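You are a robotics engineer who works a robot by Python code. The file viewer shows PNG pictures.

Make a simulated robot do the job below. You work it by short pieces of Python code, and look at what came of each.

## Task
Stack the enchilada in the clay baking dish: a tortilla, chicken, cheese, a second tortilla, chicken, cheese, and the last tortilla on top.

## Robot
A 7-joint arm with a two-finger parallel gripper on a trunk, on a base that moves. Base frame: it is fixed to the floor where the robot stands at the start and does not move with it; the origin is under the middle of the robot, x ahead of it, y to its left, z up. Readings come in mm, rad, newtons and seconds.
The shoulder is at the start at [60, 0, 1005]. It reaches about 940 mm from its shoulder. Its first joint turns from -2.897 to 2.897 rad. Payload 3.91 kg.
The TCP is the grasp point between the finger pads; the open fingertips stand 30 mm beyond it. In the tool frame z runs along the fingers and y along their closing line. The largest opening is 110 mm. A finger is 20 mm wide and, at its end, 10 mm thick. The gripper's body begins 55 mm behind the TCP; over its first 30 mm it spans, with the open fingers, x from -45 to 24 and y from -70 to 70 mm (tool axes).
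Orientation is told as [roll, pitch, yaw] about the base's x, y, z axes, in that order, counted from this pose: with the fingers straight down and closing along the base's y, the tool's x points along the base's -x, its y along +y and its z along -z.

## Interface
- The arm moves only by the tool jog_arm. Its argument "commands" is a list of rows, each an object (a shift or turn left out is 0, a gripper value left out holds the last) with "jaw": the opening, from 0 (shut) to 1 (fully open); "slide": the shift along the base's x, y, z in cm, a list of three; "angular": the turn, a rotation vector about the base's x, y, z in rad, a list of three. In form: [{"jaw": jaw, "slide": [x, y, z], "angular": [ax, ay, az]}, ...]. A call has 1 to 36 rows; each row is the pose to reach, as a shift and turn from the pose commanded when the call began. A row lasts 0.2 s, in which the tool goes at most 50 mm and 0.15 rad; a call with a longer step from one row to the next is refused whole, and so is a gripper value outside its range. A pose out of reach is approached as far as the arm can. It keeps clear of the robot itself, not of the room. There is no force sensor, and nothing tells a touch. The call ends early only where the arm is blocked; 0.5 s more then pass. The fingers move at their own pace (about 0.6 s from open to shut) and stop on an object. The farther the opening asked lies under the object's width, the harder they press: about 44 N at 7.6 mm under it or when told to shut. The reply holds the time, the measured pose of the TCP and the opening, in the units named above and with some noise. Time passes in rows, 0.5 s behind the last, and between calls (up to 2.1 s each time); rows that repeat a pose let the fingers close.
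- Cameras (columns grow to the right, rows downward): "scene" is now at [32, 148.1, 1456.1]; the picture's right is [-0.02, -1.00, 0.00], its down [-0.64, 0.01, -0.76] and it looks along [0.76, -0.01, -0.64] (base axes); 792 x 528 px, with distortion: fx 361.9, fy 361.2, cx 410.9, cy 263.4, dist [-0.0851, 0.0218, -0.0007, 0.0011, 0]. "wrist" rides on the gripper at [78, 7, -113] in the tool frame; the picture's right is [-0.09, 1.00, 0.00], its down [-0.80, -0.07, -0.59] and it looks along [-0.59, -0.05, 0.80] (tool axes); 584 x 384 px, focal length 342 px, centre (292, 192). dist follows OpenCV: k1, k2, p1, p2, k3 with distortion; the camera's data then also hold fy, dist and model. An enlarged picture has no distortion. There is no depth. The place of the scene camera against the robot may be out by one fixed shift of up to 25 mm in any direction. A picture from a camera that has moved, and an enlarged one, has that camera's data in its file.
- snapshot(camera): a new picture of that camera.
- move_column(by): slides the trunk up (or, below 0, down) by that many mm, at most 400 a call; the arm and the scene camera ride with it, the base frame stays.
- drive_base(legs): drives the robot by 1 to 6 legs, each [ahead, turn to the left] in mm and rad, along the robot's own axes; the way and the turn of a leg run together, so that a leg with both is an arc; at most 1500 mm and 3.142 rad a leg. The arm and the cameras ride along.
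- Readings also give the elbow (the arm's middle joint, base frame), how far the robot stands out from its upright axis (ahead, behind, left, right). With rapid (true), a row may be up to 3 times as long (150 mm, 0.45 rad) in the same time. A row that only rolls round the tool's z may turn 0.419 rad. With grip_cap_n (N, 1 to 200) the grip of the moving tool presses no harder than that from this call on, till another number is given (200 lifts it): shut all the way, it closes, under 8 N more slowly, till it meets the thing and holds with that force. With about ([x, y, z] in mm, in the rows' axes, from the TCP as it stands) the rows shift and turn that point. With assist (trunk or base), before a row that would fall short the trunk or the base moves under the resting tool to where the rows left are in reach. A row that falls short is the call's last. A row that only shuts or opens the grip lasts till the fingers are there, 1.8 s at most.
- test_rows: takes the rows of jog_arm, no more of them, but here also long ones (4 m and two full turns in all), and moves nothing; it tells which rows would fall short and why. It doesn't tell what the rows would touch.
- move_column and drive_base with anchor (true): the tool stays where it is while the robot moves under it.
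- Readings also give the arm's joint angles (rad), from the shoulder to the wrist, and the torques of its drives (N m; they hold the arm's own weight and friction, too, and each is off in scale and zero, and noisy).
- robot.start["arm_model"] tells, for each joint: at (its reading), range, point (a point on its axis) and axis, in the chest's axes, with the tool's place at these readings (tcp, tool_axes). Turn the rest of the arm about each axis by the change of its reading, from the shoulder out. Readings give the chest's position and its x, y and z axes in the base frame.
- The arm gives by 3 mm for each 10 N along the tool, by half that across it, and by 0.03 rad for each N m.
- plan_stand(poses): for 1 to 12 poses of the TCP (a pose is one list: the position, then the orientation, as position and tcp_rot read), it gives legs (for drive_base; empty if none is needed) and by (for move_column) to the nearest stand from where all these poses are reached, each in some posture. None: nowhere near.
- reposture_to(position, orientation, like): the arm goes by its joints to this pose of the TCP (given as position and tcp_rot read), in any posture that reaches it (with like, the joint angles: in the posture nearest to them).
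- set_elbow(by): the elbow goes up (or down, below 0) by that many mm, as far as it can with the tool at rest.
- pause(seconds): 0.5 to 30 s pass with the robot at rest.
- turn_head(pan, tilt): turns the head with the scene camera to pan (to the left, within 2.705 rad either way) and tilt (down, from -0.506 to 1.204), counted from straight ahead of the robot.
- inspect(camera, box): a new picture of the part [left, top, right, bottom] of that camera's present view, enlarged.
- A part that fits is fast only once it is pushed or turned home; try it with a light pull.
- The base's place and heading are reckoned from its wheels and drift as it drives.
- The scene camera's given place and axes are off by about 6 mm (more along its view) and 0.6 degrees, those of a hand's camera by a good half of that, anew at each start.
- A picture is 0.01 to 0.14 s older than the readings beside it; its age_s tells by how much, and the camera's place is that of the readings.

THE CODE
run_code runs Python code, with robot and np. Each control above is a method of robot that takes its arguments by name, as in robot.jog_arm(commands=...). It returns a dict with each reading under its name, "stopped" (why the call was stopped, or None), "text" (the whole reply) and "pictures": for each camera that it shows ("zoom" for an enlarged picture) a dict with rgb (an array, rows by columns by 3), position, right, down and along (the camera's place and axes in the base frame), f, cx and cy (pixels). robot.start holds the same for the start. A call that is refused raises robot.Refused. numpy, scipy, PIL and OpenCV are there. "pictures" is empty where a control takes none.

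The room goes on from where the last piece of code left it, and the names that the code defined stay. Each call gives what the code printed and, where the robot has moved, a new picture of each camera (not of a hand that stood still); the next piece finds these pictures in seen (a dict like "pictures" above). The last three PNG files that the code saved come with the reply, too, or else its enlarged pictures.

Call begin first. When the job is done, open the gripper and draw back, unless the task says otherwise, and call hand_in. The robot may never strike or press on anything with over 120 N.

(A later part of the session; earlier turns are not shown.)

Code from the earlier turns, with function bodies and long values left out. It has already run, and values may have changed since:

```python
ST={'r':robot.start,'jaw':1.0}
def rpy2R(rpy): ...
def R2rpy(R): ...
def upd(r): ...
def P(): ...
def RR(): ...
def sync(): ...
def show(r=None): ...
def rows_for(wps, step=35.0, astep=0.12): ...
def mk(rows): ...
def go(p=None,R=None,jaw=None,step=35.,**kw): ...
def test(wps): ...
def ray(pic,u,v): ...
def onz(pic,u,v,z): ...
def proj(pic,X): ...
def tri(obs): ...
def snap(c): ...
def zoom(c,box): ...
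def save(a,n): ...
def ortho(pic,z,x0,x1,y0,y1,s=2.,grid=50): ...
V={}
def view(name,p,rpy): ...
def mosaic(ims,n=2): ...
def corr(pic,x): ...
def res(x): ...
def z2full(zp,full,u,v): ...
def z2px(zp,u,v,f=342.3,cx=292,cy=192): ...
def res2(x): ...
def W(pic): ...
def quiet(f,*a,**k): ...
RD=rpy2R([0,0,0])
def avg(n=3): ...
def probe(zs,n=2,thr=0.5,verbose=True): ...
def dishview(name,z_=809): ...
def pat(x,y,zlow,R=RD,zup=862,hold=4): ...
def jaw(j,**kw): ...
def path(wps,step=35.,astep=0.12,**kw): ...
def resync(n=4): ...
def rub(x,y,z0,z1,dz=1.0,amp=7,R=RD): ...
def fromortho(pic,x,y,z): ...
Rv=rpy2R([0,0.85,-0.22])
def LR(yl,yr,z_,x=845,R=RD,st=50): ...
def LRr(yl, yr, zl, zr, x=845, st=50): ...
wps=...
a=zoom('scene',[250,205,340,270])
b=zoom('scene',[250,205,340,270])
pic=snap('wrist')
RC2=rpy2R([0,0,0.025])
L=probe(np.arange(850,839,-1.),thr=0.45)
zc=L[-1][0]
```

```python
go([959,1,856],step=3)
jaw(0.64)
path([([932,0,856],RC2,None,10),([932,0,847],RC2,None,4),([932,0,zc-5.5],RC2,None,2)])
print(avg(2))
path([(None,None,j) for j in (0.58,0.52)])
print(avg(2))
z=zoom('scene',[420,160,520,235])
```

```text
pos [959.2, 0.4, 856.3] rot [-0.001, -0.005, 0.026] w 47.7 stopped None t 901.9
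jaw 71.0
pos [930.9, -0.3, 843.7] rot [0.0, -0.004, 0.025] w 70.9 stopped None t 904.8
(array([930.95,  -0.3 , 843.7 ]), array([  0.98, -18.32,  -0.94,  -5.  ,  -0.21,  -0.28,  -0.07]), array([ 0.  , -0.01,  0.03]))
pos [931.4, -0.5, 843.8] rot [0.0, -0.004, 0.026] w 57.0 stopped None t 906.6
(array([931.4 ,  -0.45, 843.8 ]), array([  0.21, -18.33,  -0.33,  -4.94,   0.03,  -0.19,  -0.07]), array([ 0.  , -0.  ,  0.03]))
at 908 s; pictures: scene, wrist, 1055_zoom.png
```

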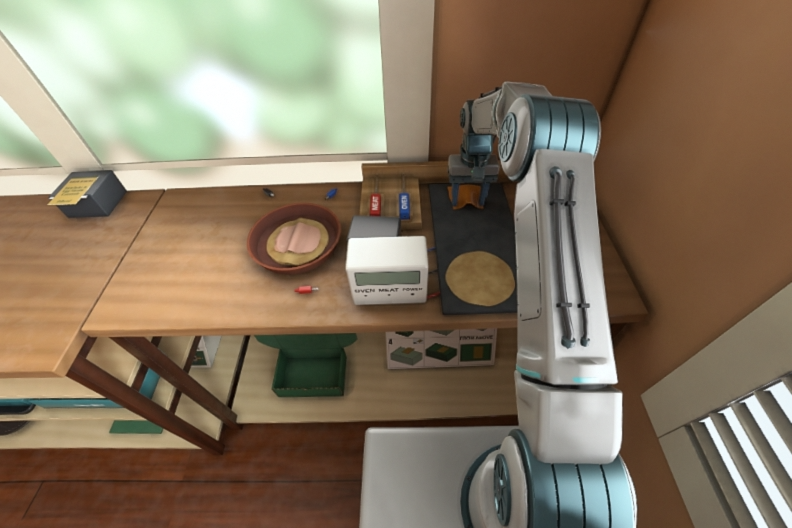

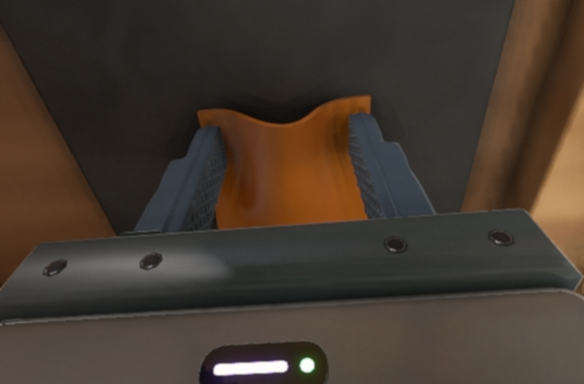

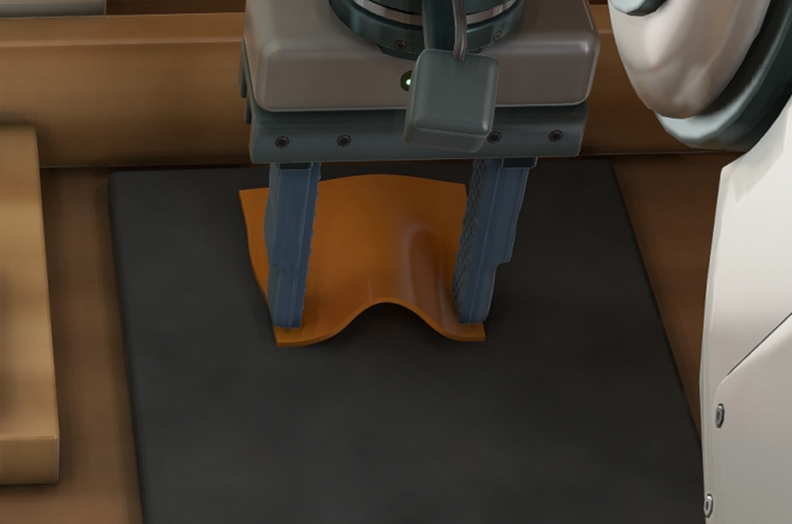

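```python
go([932,0,zc-3.5])
path([(None,None,j) for j in (0.47,0.42,0.37)])
a=zoom('scene',[420,160,520,235])
path([([932,0,860],RC2,None,3),([932,0,885],RC2,None,10),([900,-5,970],RD,0.9)])
robot.pause(seconds=0.5)
pic=snap('wrist');V['cs3']=pic
save(ortho(W(pic),814,860,1060,-110,110,3),'o.png')
b=zoom('scene',[420,160,520,235])
save(np.hstack([a['rgb'],b['rgb']]),'a.png')
```

```text
pos [931.9, 0.1, 843.5] rot [0.0, -0.001, 0.025] w 56.9 stopped None t 908.0
pos [932.0, 0.2, 843.6] rot [0.002, 0.0, 0.025] w 40.0 stopped None t 909.4
pos [901.3, -5.7, 969.5] rot [0.001, 0.001, 0.004] w 98.7 stopped None t 912.5
at 913 s; pictures: scene, wrist, o.png, a.png
```

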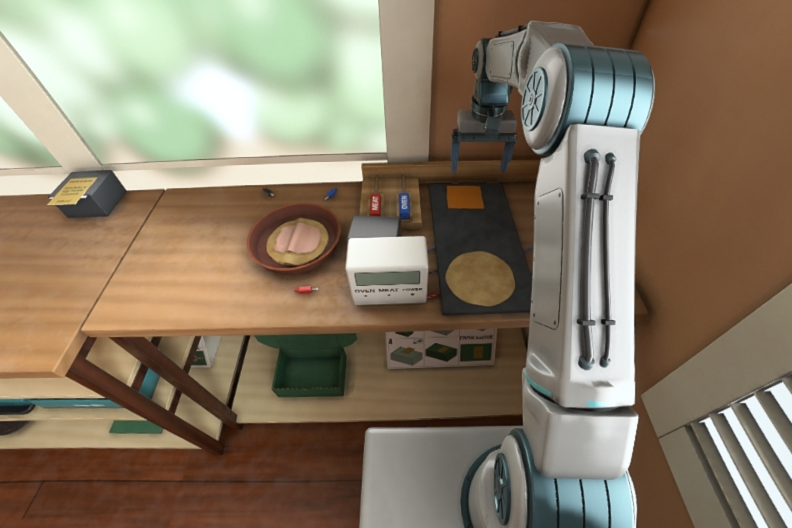

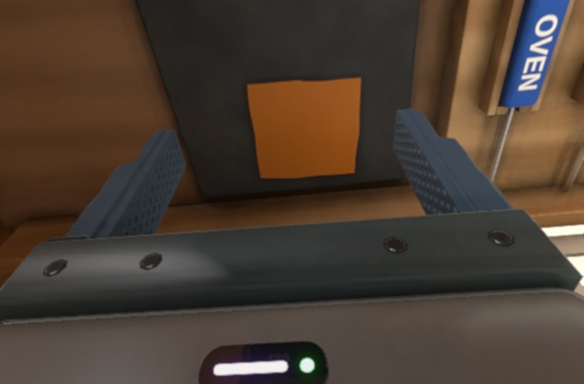

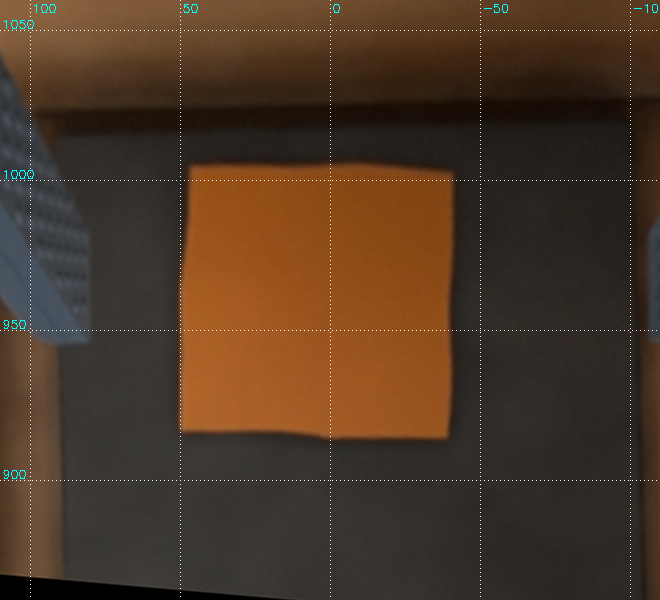

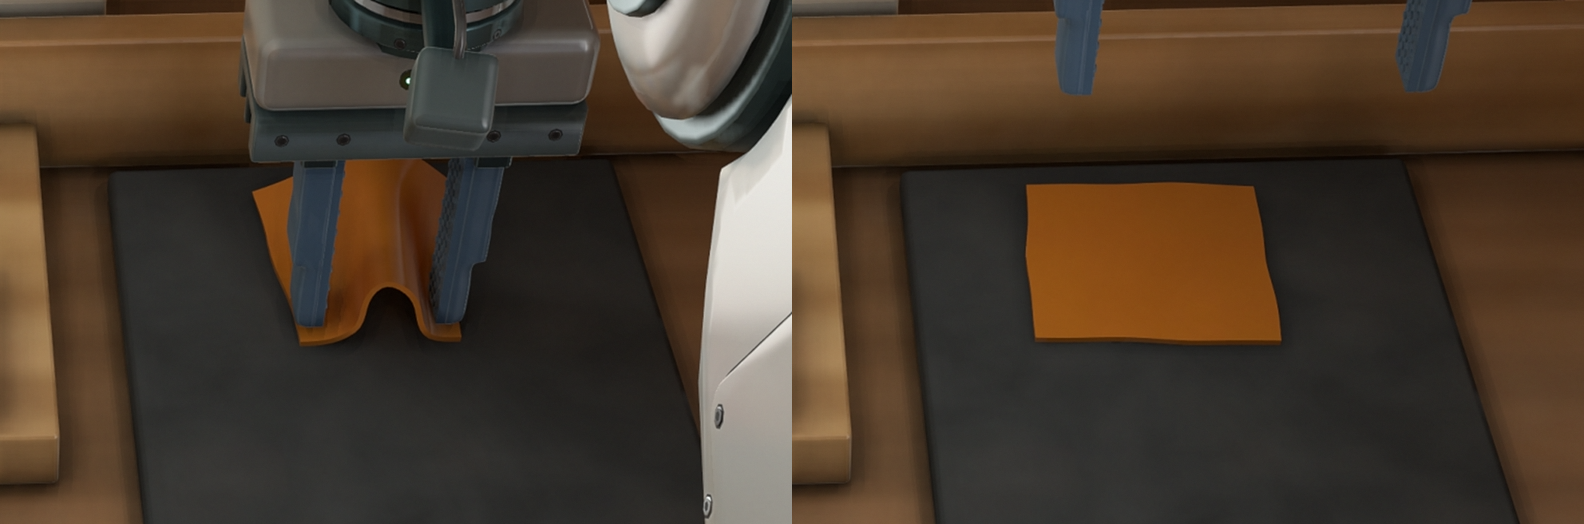

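```python
RC2=rpy2R([0,0,-0.02])
jaw(0.58)
path([([947,4.5,890],RC2,None,20),([947,4.5,850],RC2,None,8),([947,4.5,zc-6],RC2,None,2)])
print(avg(2))
path([(None,None,j) for j in (0.52,0.46)])
print(avg(2))
z=zoom('scene',[420,160,520,235])
```

```text
jaw 63.6
pos [947.7, 4.6, 845.5] rot [0.0, -0.007, -0.022] w 63.6 stopped None t 916.8
(array([947.75,   4.6 , 845.5 ]), array([  0.31, -17.81,  -0.47,  -4.72,   0.01,  -0.29,  -0.07]), array([ 0.  , -0.01, -0.02]))
pos [948.2, 4.1, 845.5] rot [0.0, -0.005, -0.022] w 49.8 stopped None t 918.8
(array([948. ,   3.9, 844.2]), array([  0.17, -17.98,  -0.42,  -4.43,   0.04,  -0.2 ,  -0.06]), array([-0.  , -0.  , -0.02]))
at 920 s; pictures: scene, wrist, 1072_zoom.png
```

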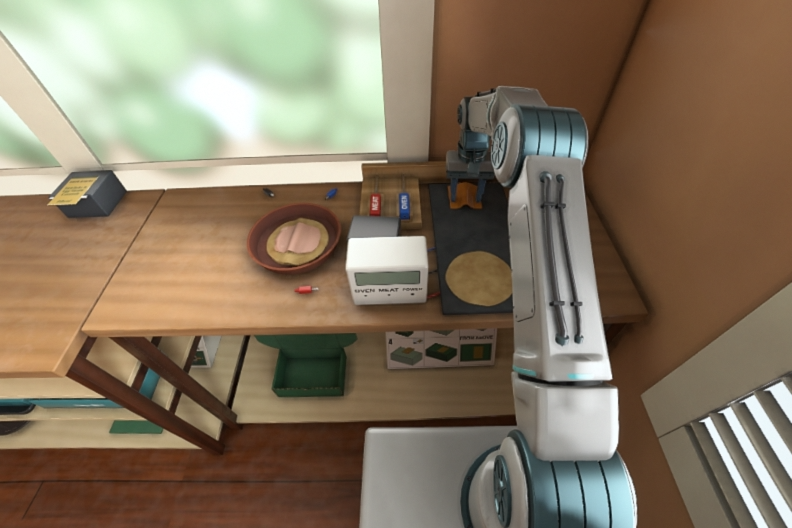

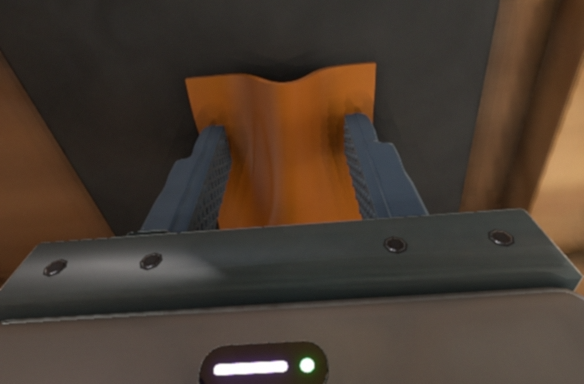

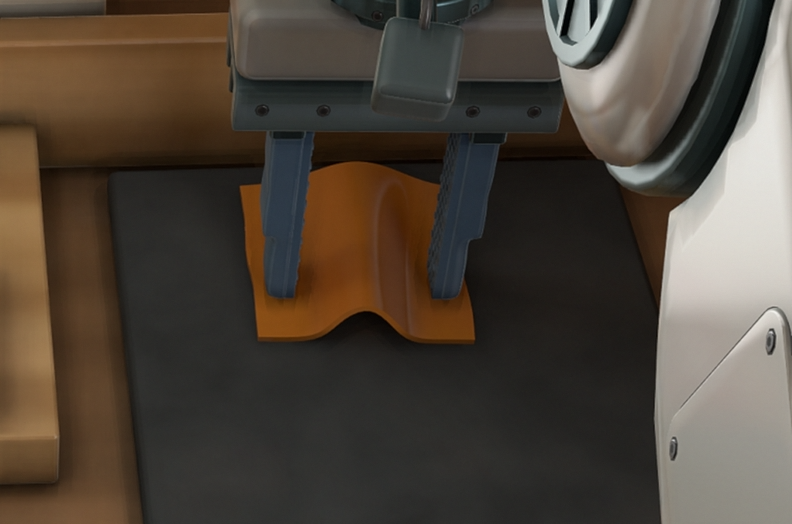

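```python
go([947,4.5,zc-2])
path([(None,None,j) for j in (0.41,0.36,0.31,0.26)])
go([947,4.5,zc+1.0])
a=zoom('scene',[420,160,520,235])
path([(None,None,j) for j in (0.22,0.18,0.14,0.10)],grip_cap_n=8)
path([(None,None,j) for j in (0.065,0.03,0.03,0.03,0.03,0.03)])
print(avg(1),ST['r']['gripper_width'])
go([947,4.5,885],step=4)
b=zoom('scene',[420,150,520,235])
```

```text
pos [947.8, 4.3, 844.4] rot [0.0, -0.001, -0.019] w 50.2 stopped None t 920.7
pos [946.7, 6.2, 843.8] rot [0.001, 0.002, -0.019] w 28.0 stopped None t 922.3
pos [947.3, 3.9, 845.5] rot [0.001, 0.004, -0.019] w 27.7 stopped None t 922.8
pos [947.6, 4.0, 846.0] rot [0.0, 0.005, -0.018] w 10.4 stopped None t 924.8
pos [947.1, 3.8, 845.8] rot [-0.003, -0.003, -0.018] w 4.4 stopped None t 926.6
(array([947.1,   3.8, 845.8]), array([  0.2 , -24.68,   0.1 ,  -7.77,   0.03,  -0.02,  -0.08]), array([-0.  , -0.  , -0.02])) 4.4
pos [947.0, 4.7, 886.0] rot [-0.003, -0.003, -0.018] w 4.4 stopped None t 929.5
at 930 s; pictures: scene, wrist, 1077_zoom.png, 1082_zoom.png
```

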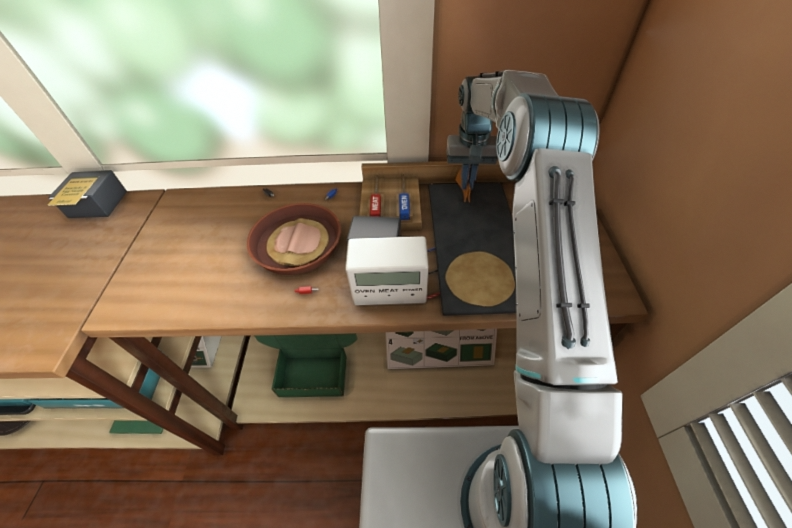

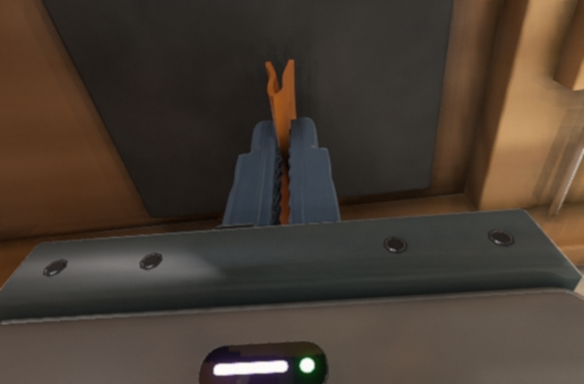

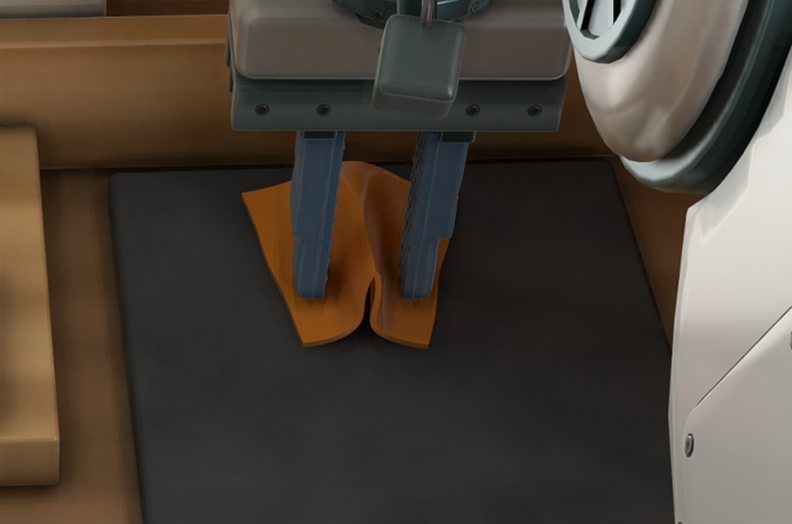

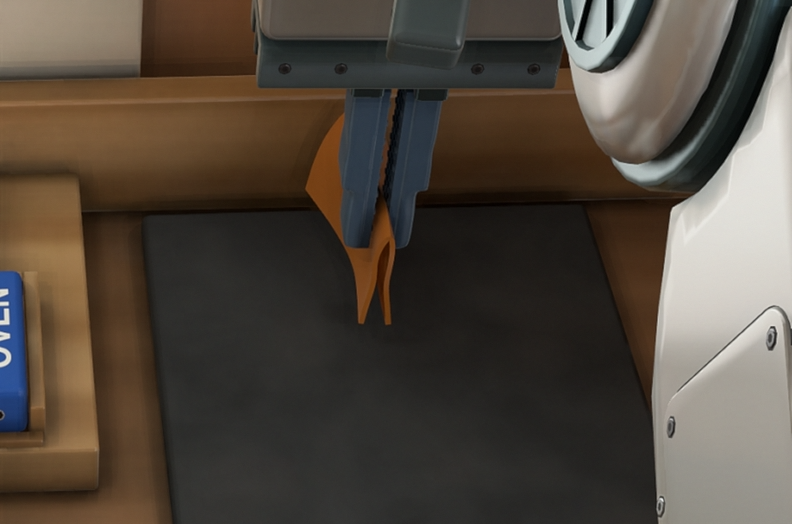

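```python
path([([930,5,930],RD,None,12),([780,40,1050],RD,None,20),([700,60,1060],RD,None,20),([680,50,1020],Rv,None,15)],astep=0.07)
s=snap('scene'); c=proj(s,P()+RR()@[0,0,38])[0]
b=zoom('scene',[c[0]-50,c[1]-35,c[0]+50,c[1]+35])
path([([700,60,1060],RD,None),([720,148,1150],rpy2R([0,0,1.2]),None)],step=15,astep=0.1)
s=snap('scene'); c=proj(s,P()+RR()@[0,0,38])[0]
b=zoom('scene',[c[0]-50,c[1]-35,c[0]+50,c[1]+35])
path([([740,200,1100],RD,None)],step=15,astep=0.1)
```

```text
pos [680.4, 50.4, 1020.0] rot [-0.005, 0.851, -0.223] w 4.4 stopped None t 936.7
pos [720.0, 149.2, 1150.5] rot [-0.001, 0.004, 1.197] w 4.4 stopped None t 941.2
pos [739.9, 198.7, 1099.7] rot [-0.003, -0.005, -0.001] w 4.4 stopped None t 944.1
at 944 s; pictures: scene, wrist, 1086_zoom.png, 1089_zoom.png
```

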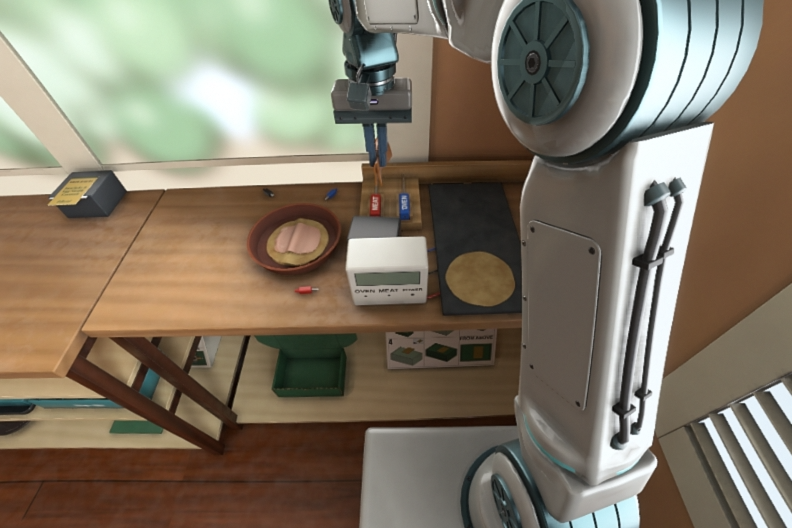

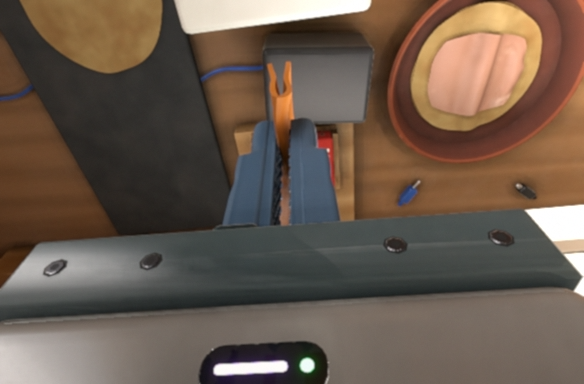

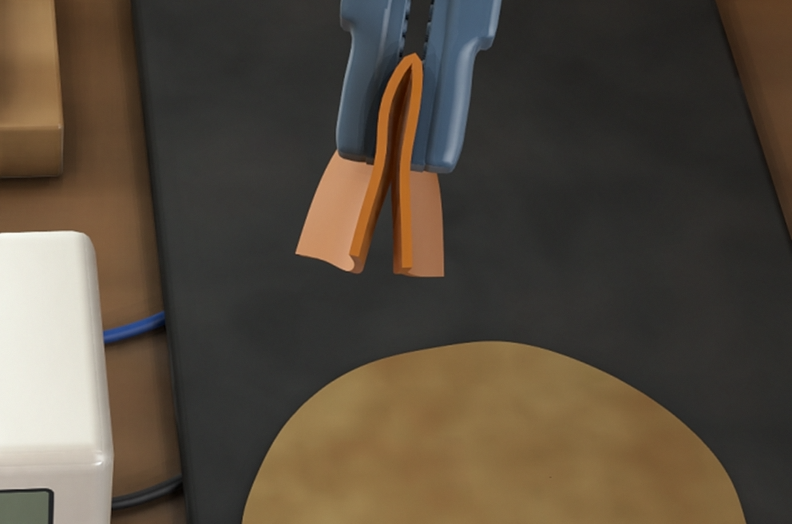

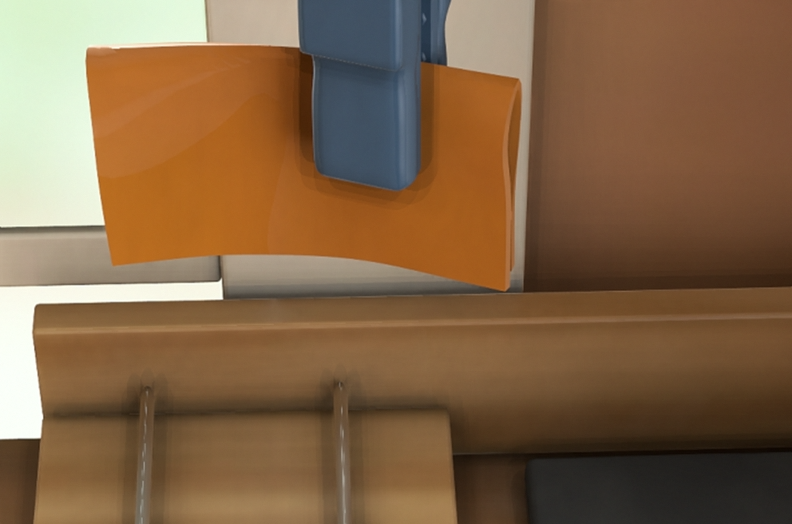

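```python
Rp=rpy2R([0,0,-0.08])
path([([790,400,1040],Rp,None),([799,421,990],Rp,None),([799,421,890],Rp,None,15),([799,421,881],Rp,None,4)],step=22)
rub(799,421,880,872,amp=4,R=Rp)
a=zoom('scene',[250,205,340,270]); w1=zoom('wrist',[140,10,440,210])
rub(799,421,871,865,amp=4,R=Rp)
b=zoom('scene',[250,205,340,270]); w2=zoom('wrist',[140,10,440,210])
print(avg(1))
save(np.hstack([a['rgb'],b['rgb']]),'a.png');save(np.hstack([w1['rgb'],w2['rgb']]),'b.png')
```

```text
pos [798.4, 420.9, 879.9] rot [-0.007, 0.002, -0.079] w 4.4 stopped None t 949.2
pos [797.9, 422.1, 872.3] rot [-0.005, 0.0, -0.079] w 4.4 stopped None t 955.1
pos [799.0, 421.0, 865.7] rot [-0.005, 0.002, -0.079] w 4.4 stopped None t 959.7
(array([798.8, 420.9, 865.7]), array([  0.41, -24.78,   0.39,  -7.65,   0.  ,   0.  ,  -0.06]), array([-0.01,  0.  , -0.08]))
at 960 s; pictures: scene, wrist, a.png, b.png
```

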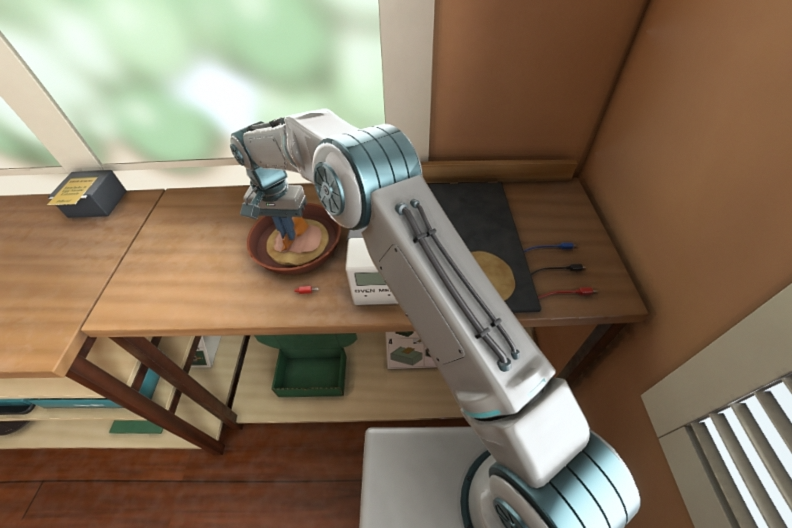

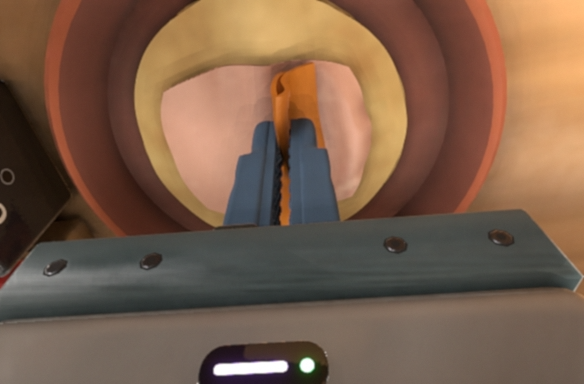

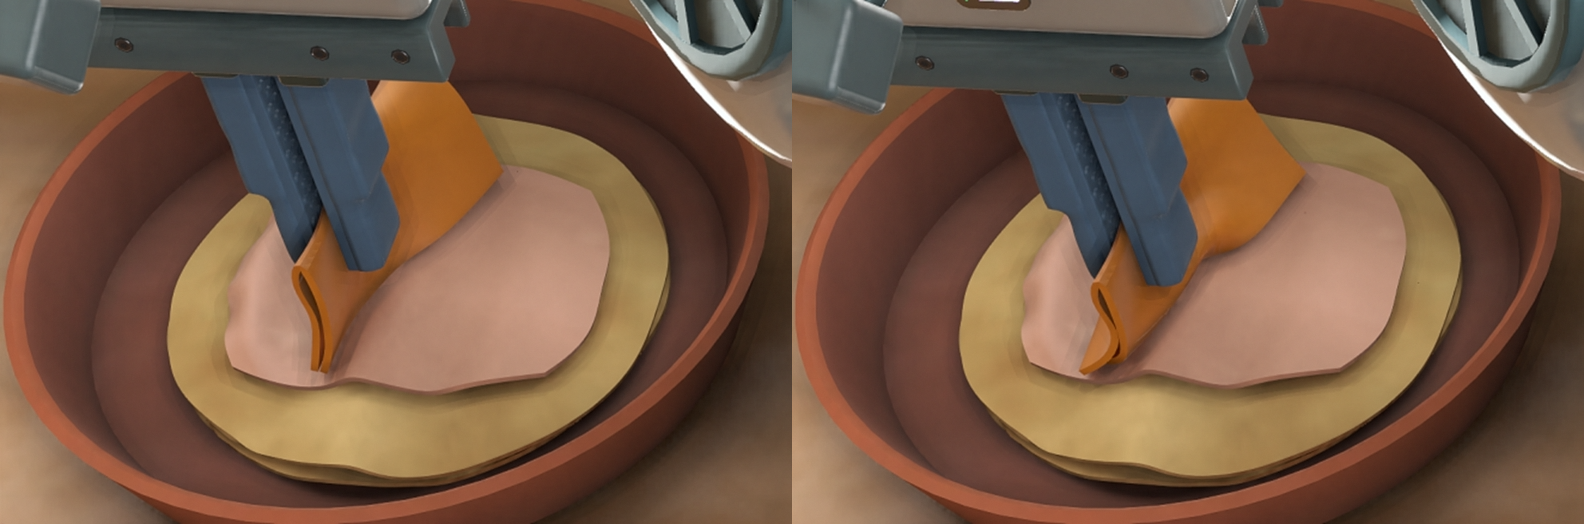

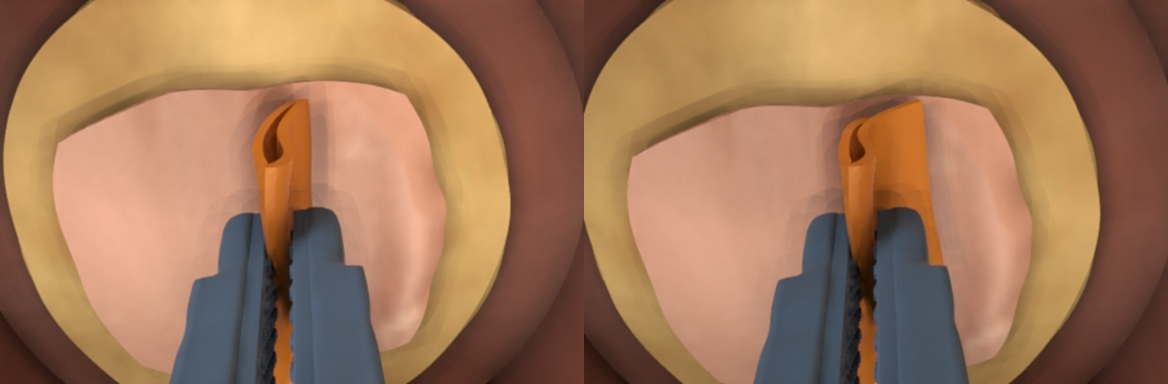

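```python
go([799,421,892],Rp,step=4)
a=zoom('scene',[250,200,340,270]); w1=zoom('wrist',[180,10,400,170])
```

```text
pos [798.8, 421.6, 892.1] rot [-0.007, 0.0, -0.079] w 4.4 stopped None t 961.9
at 962 s; pictures: scene, wrist, 1102_zoom.png, 1103_zoom.png
```

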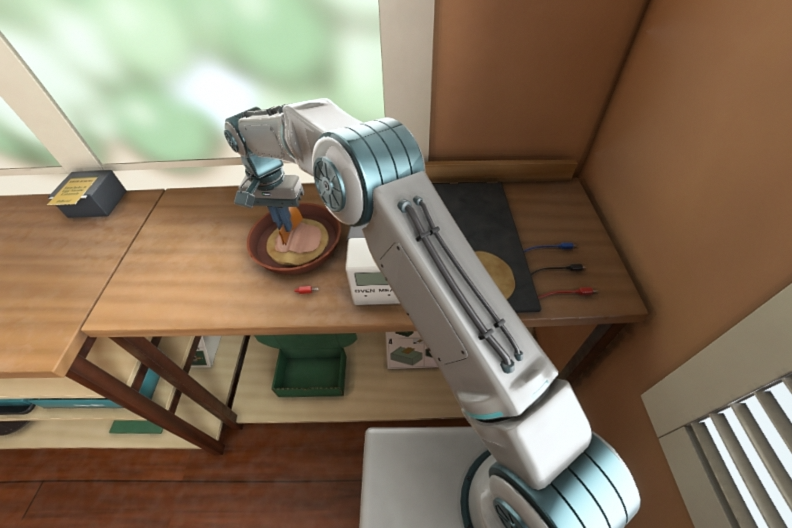

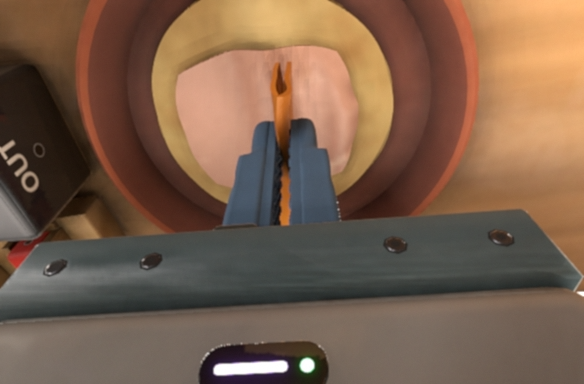

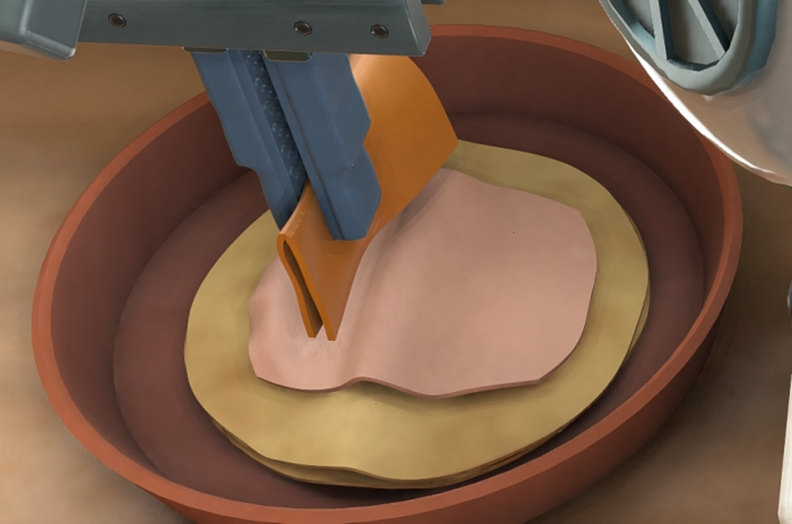

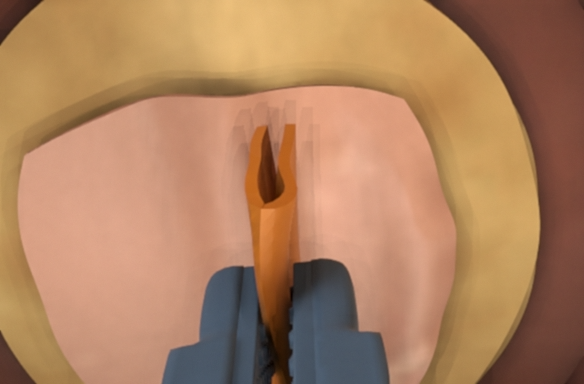

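```python
path([([799,415,885],Rp,None,3),([799,415,877],Rp,None,2)])
a=zoom('scene',[250,205,340,270]); w1=zoom('wrist',[140,10,440,210])
path([(None,None,0.07),(None,None,None),(None,None,0.105),(None,None,None),(None,None,0.14),(None,None,None),(None,None,0.18),(None,None,None)],grip_cap_n=200)
b=zoom('scene',[250,205,340,270]); w2=zoom('wrist',[140,10,440,210])
save(np.hstack([a['rgb'],b['rgb']]),'a.png');save(np.hstack([w1['rgb'],w2['rgb']]),'b.png')
```

```text
pos [799.7, 416.5, 877.9] rot [-0.005, 0.0, -0.079] w 4.4 stopped None t 963.8
pos [799.6, 416.3, 878.1] rot [0.004, 0.005, -0.078] w 19.3 stopped None t 966.1
at 966 s; pictures: scene, wrist, a.png, b.png
```

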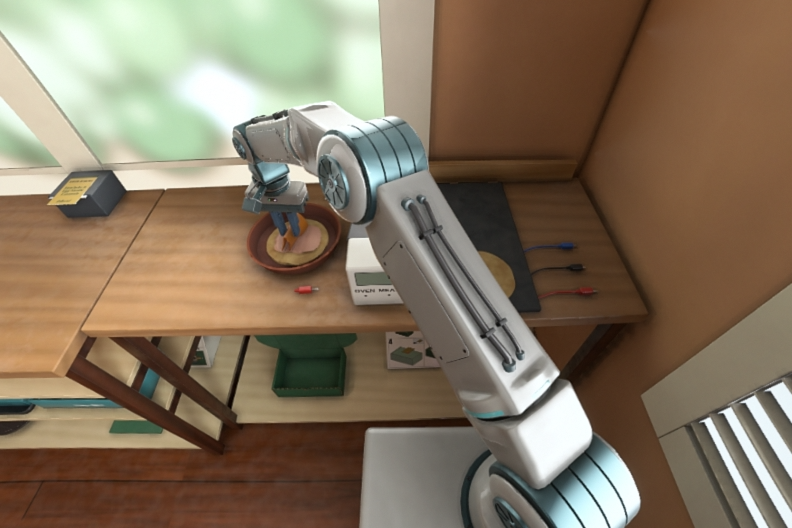

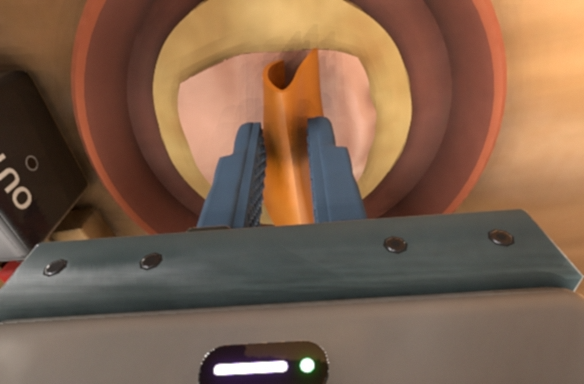

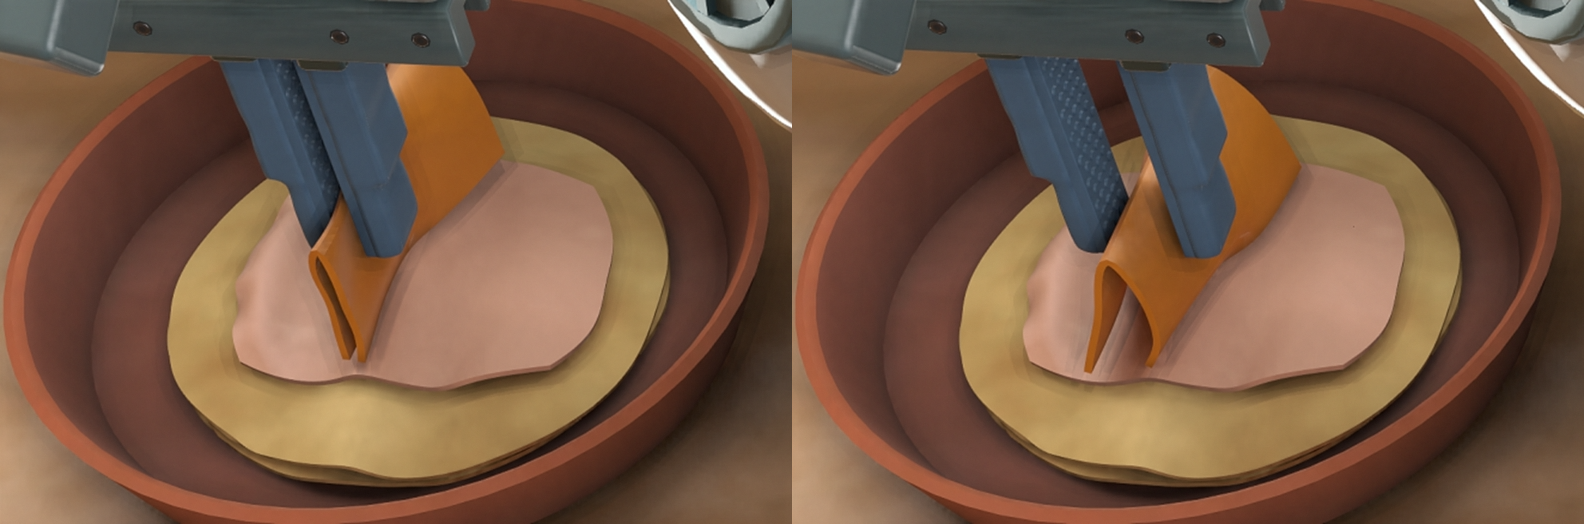

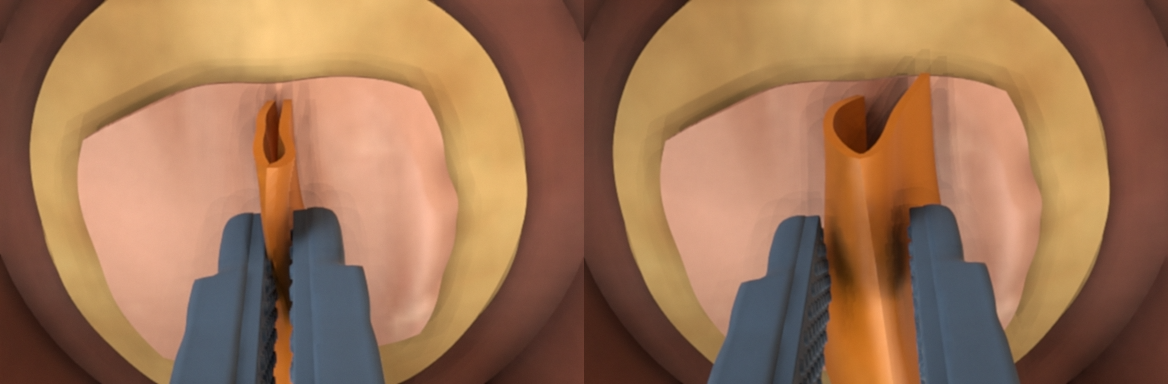

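```python
path([([799,414,883],Rp,None,2),([802,413,883],Rp,None,3),([796,413,883],Rp,None,3),([799,413,882],Rp,None,3)])
b=zoom('scene',[250,205,340,270]); w2=zoom('wrist',[140,10,440,210])
```

```text
pos [799.9, 414.7, 882.5] rot [0.004, 0.005, -0.079] w 19.3 stopped None t 968.6
at 969 s; pictures: scene, wrist, 1113_zoom.png, 1114_zoom.png
```

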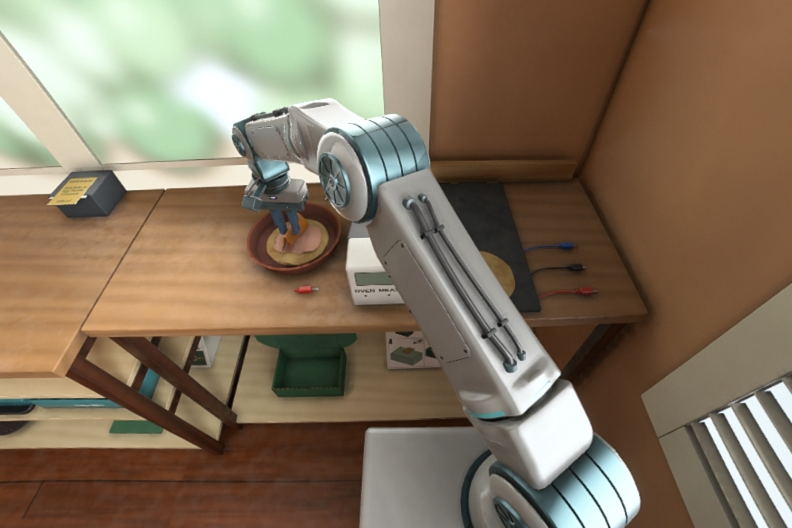

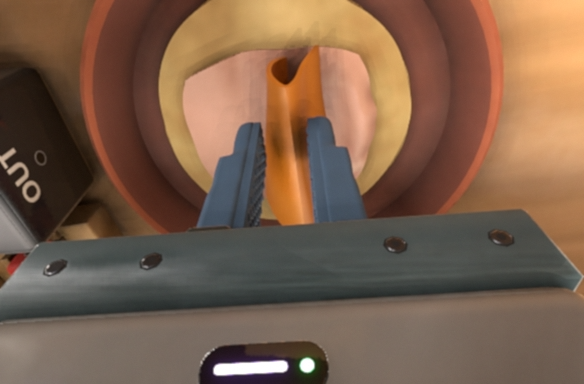

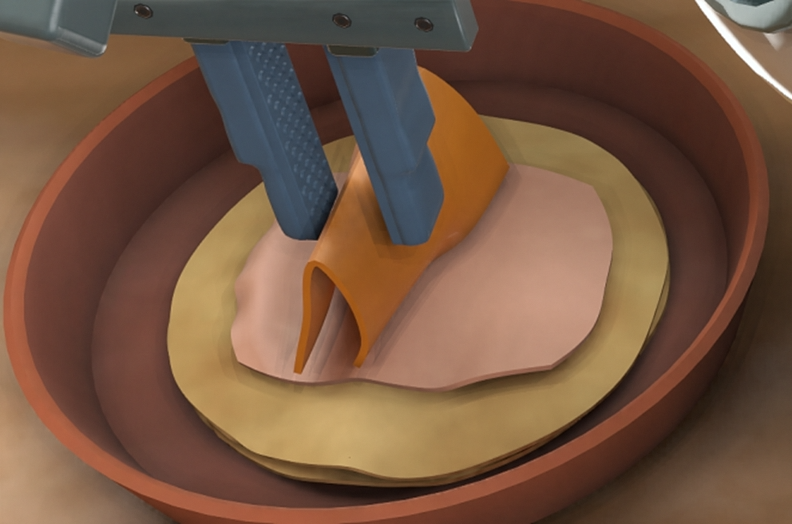

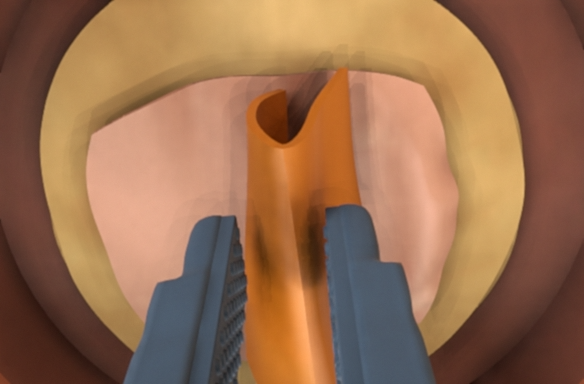

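```python
jaw(0.25)
path([([811,415,882],Rp,None,3)])
a=zoom('scene',[250,200,340,265]); w1=zoom('wrist',[140,10,440,210])
path([(None,None,j) for j in (0.21,0.17,0.13,0.09,0.05,0.05)],grip_cap_n=6)
print(ST['r']['gripper_width'])
path([([811,415,896],Rp,None,2)])
b=zoom('scene',[250,200,340,265]); w2=zoom('wrist',[140,10,440,210])
save(np.hstack([a['rgb'],b['rgb']]),'a.png');save(np.hstack([w1['rgb'],w2['rgb']]),'b.png')
```

```text
jaw 27.4
pos [812.3, 414.3, 881.8] rot [0.004, 0.007, -0.078] w 27.4 stopped None t 970.5
pos [812.1, 415.8, 882.2] rot [0.002, -0.006, -0.077] w 5.1 stopped None t 972.9
5.1
pos [811.2, 415.5, 896.5] rot [0.002, -0.006, -0.077] w 5.1 stopped None t 974.6
at 975 s; pictures: scene, wrist, a.png, b.png
```

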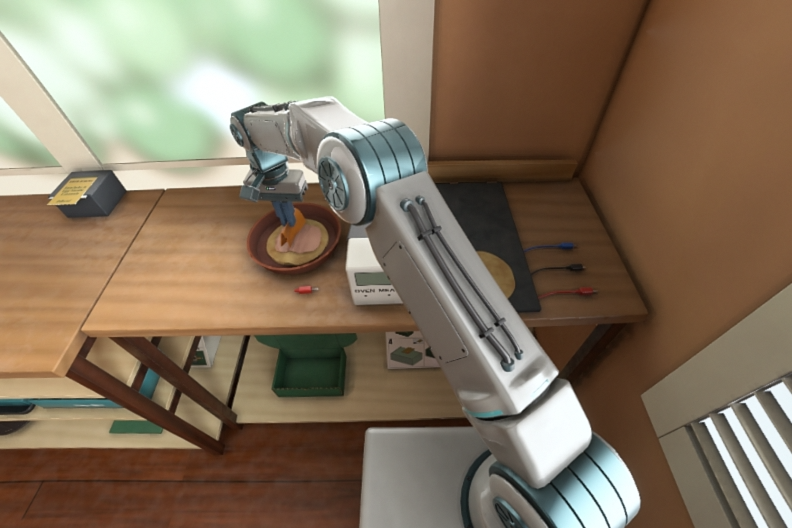

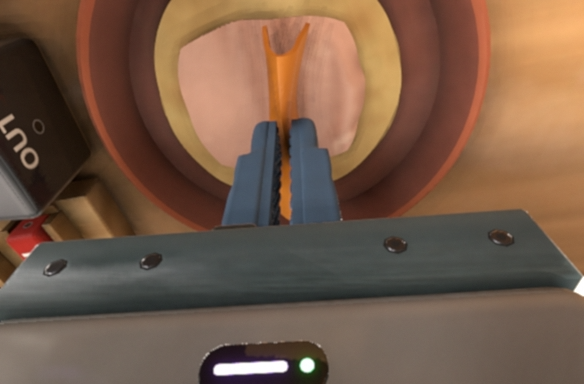

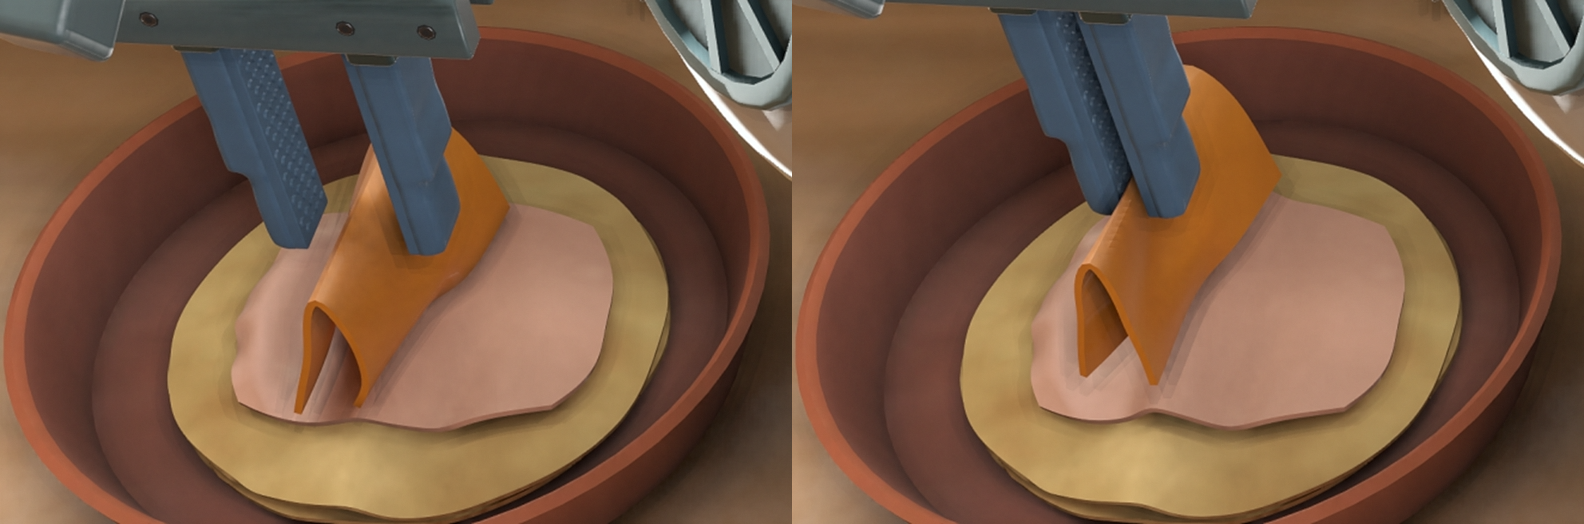

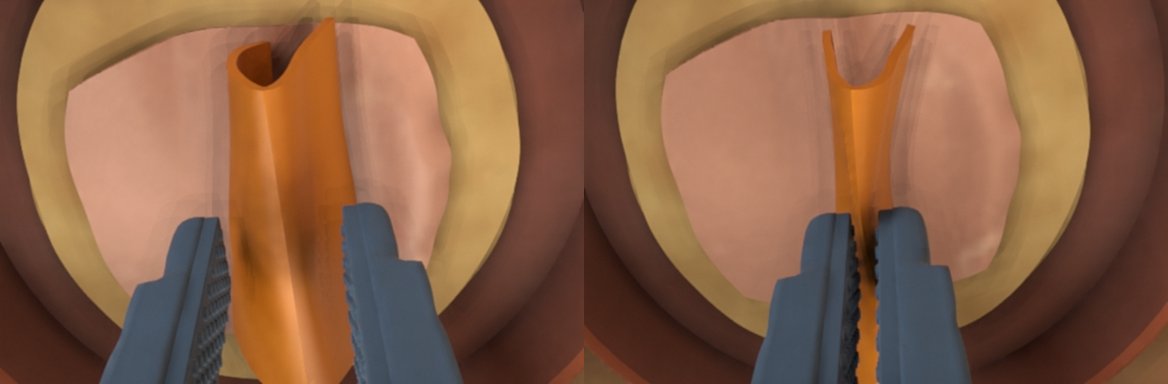

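```python
go([811,416,892],Rp,step=2)
rub(811,416,891,881,amp=4,R=Rp)
a=zoom('scene',[250,200,340,265]); w1=zoom('wrist',[140,10,440,210])
rub(811,416,880,874,amp=4,R=Rp)
b=zoom('scene',[250,200,340,265]); w2=zoom('wrist',[140,10,440,210])
print(avg(1))
save(np.hstack([a['rgb'],b['rgb']]),'a.png');save(np.hstack([w1['rgb'],w2['rgb']]),'b.png')
```

```text
pos [812.0, 416.3, 891.4] rot [0.001, -0.004, -0.077] w 5.1 stopped None t 975.7
pos [811.8, 415.3, 881.3] rot [0.002, -0.006, -0.077] w 5.1 stopped None t 982.6
pos [812.0, 416.6, 873.5] rot [0.001, -0.004, -0.077] w 5.1 stopped None t 987.3
(array([810. , 415.9, 873.4]), array([  0.17, -25.03,   0.55,  -7.93,   0.03,  -0.01,  -0.08]), array([ 0.  , -0.01, -0.08]))
at 988 s; pictures: scene, wrist, a.png, b.png
```

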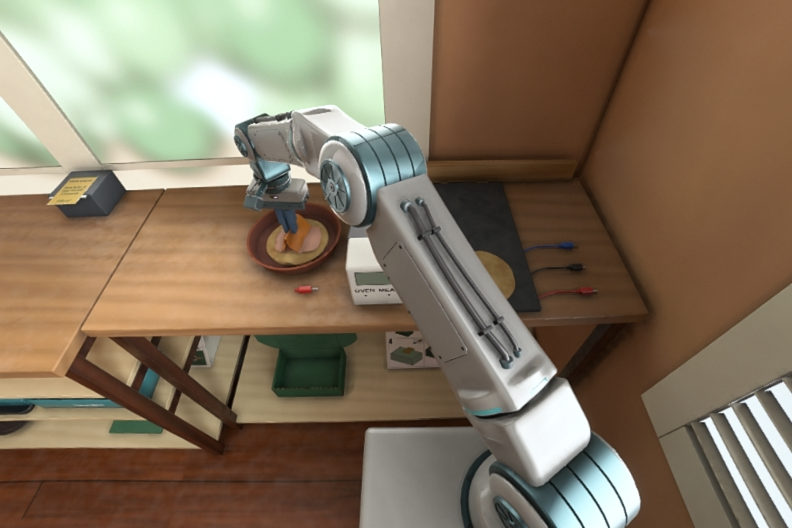

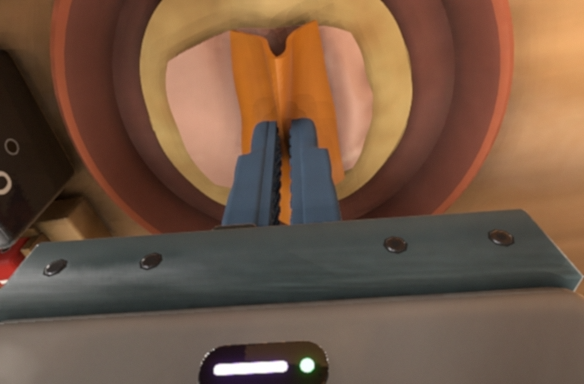

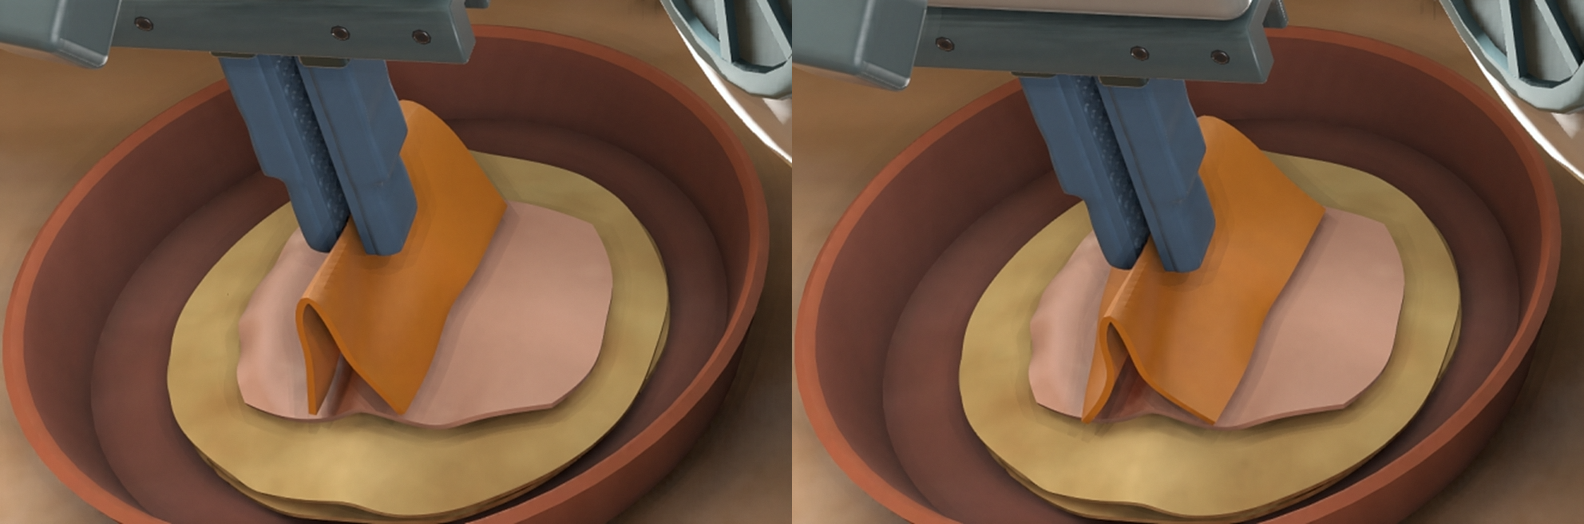

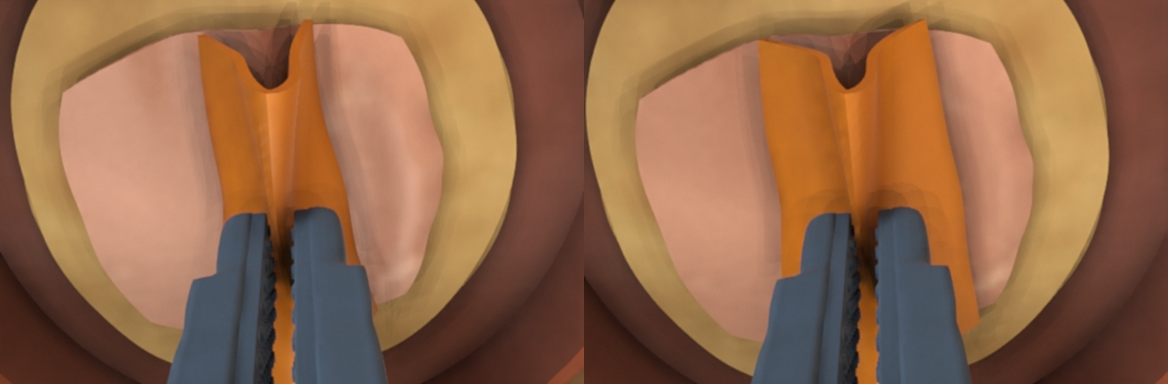

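```python
rub(812,414,872,860,dz=2,amp=3,R=Rp)
go([812,414,853],Rp,step=1.5)
print(avg(1))
a=zoom('scene',[250,200,340,265]); w1=zoom('wrist',[140,10,440,210])
path([(None,None,0.08),(None,None,0.115)],grip_cap_n=200)
go([812,414,847.3],Rp,step=1.5)
print(avg(1))
path([(None,None,j) for j in (0.15,0.185,0.22)])
print(avg(1))
b=zoom('scene',[250,200,340,265]); w2=zoom('wrist',[140,10,440,210])
save(np.hstack([a['rgb'],b['rgb']]),'a.png');save(np.hstack([w1['rgb'],w2['rgb']]),'b.png')
```

```text
pos [813.0, 414.0, 860.8] rot [0.001, -0.004, -0.077] w 5.1 stopped None t 991.3
pos [811.8, 414.5, 853.9] rot [0.001, -0.006, -0.077] w 5.1 stopped None t 992.6
(array([811.8, 414.4, 854. ]), array([  0.35, -24.88,   0.44,  -7.65,   0.02,  -0.01,  -0.06]), array([ 0.  , -0.01, -0.08]))
pos [811.8, 414.2, 853.8] rot [0.001, -0.006, -0.077] w 13.1 stopped None t 998.5
pos [812.0, 413.9, 848.9] rot [0.002, -0.006, -0.077] w 13.1 stopped None t 999.6
(array([812. , 413.9, 848.9]), array([  0.13, -23.22,   0.52,  -6.88,   0.08,  -0.03,  -0.06]), array([ 0.  , -0.01, -0.08]))
pos [812.3, 413.6, 848.8] rot [0.004, 0.002, -0.079] w 23.7 stopped None t 1000.9
(array([812.2, 413.8, 848.9]), array([  0.21, -23.02,   0.2 ,  -6.8 ,   0.03,   0.06,  -0.04]), array([ 0.  ,  0.  , -0.08]))
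at 1001 s; pictures: scene, wrist, a.png, b.png
```

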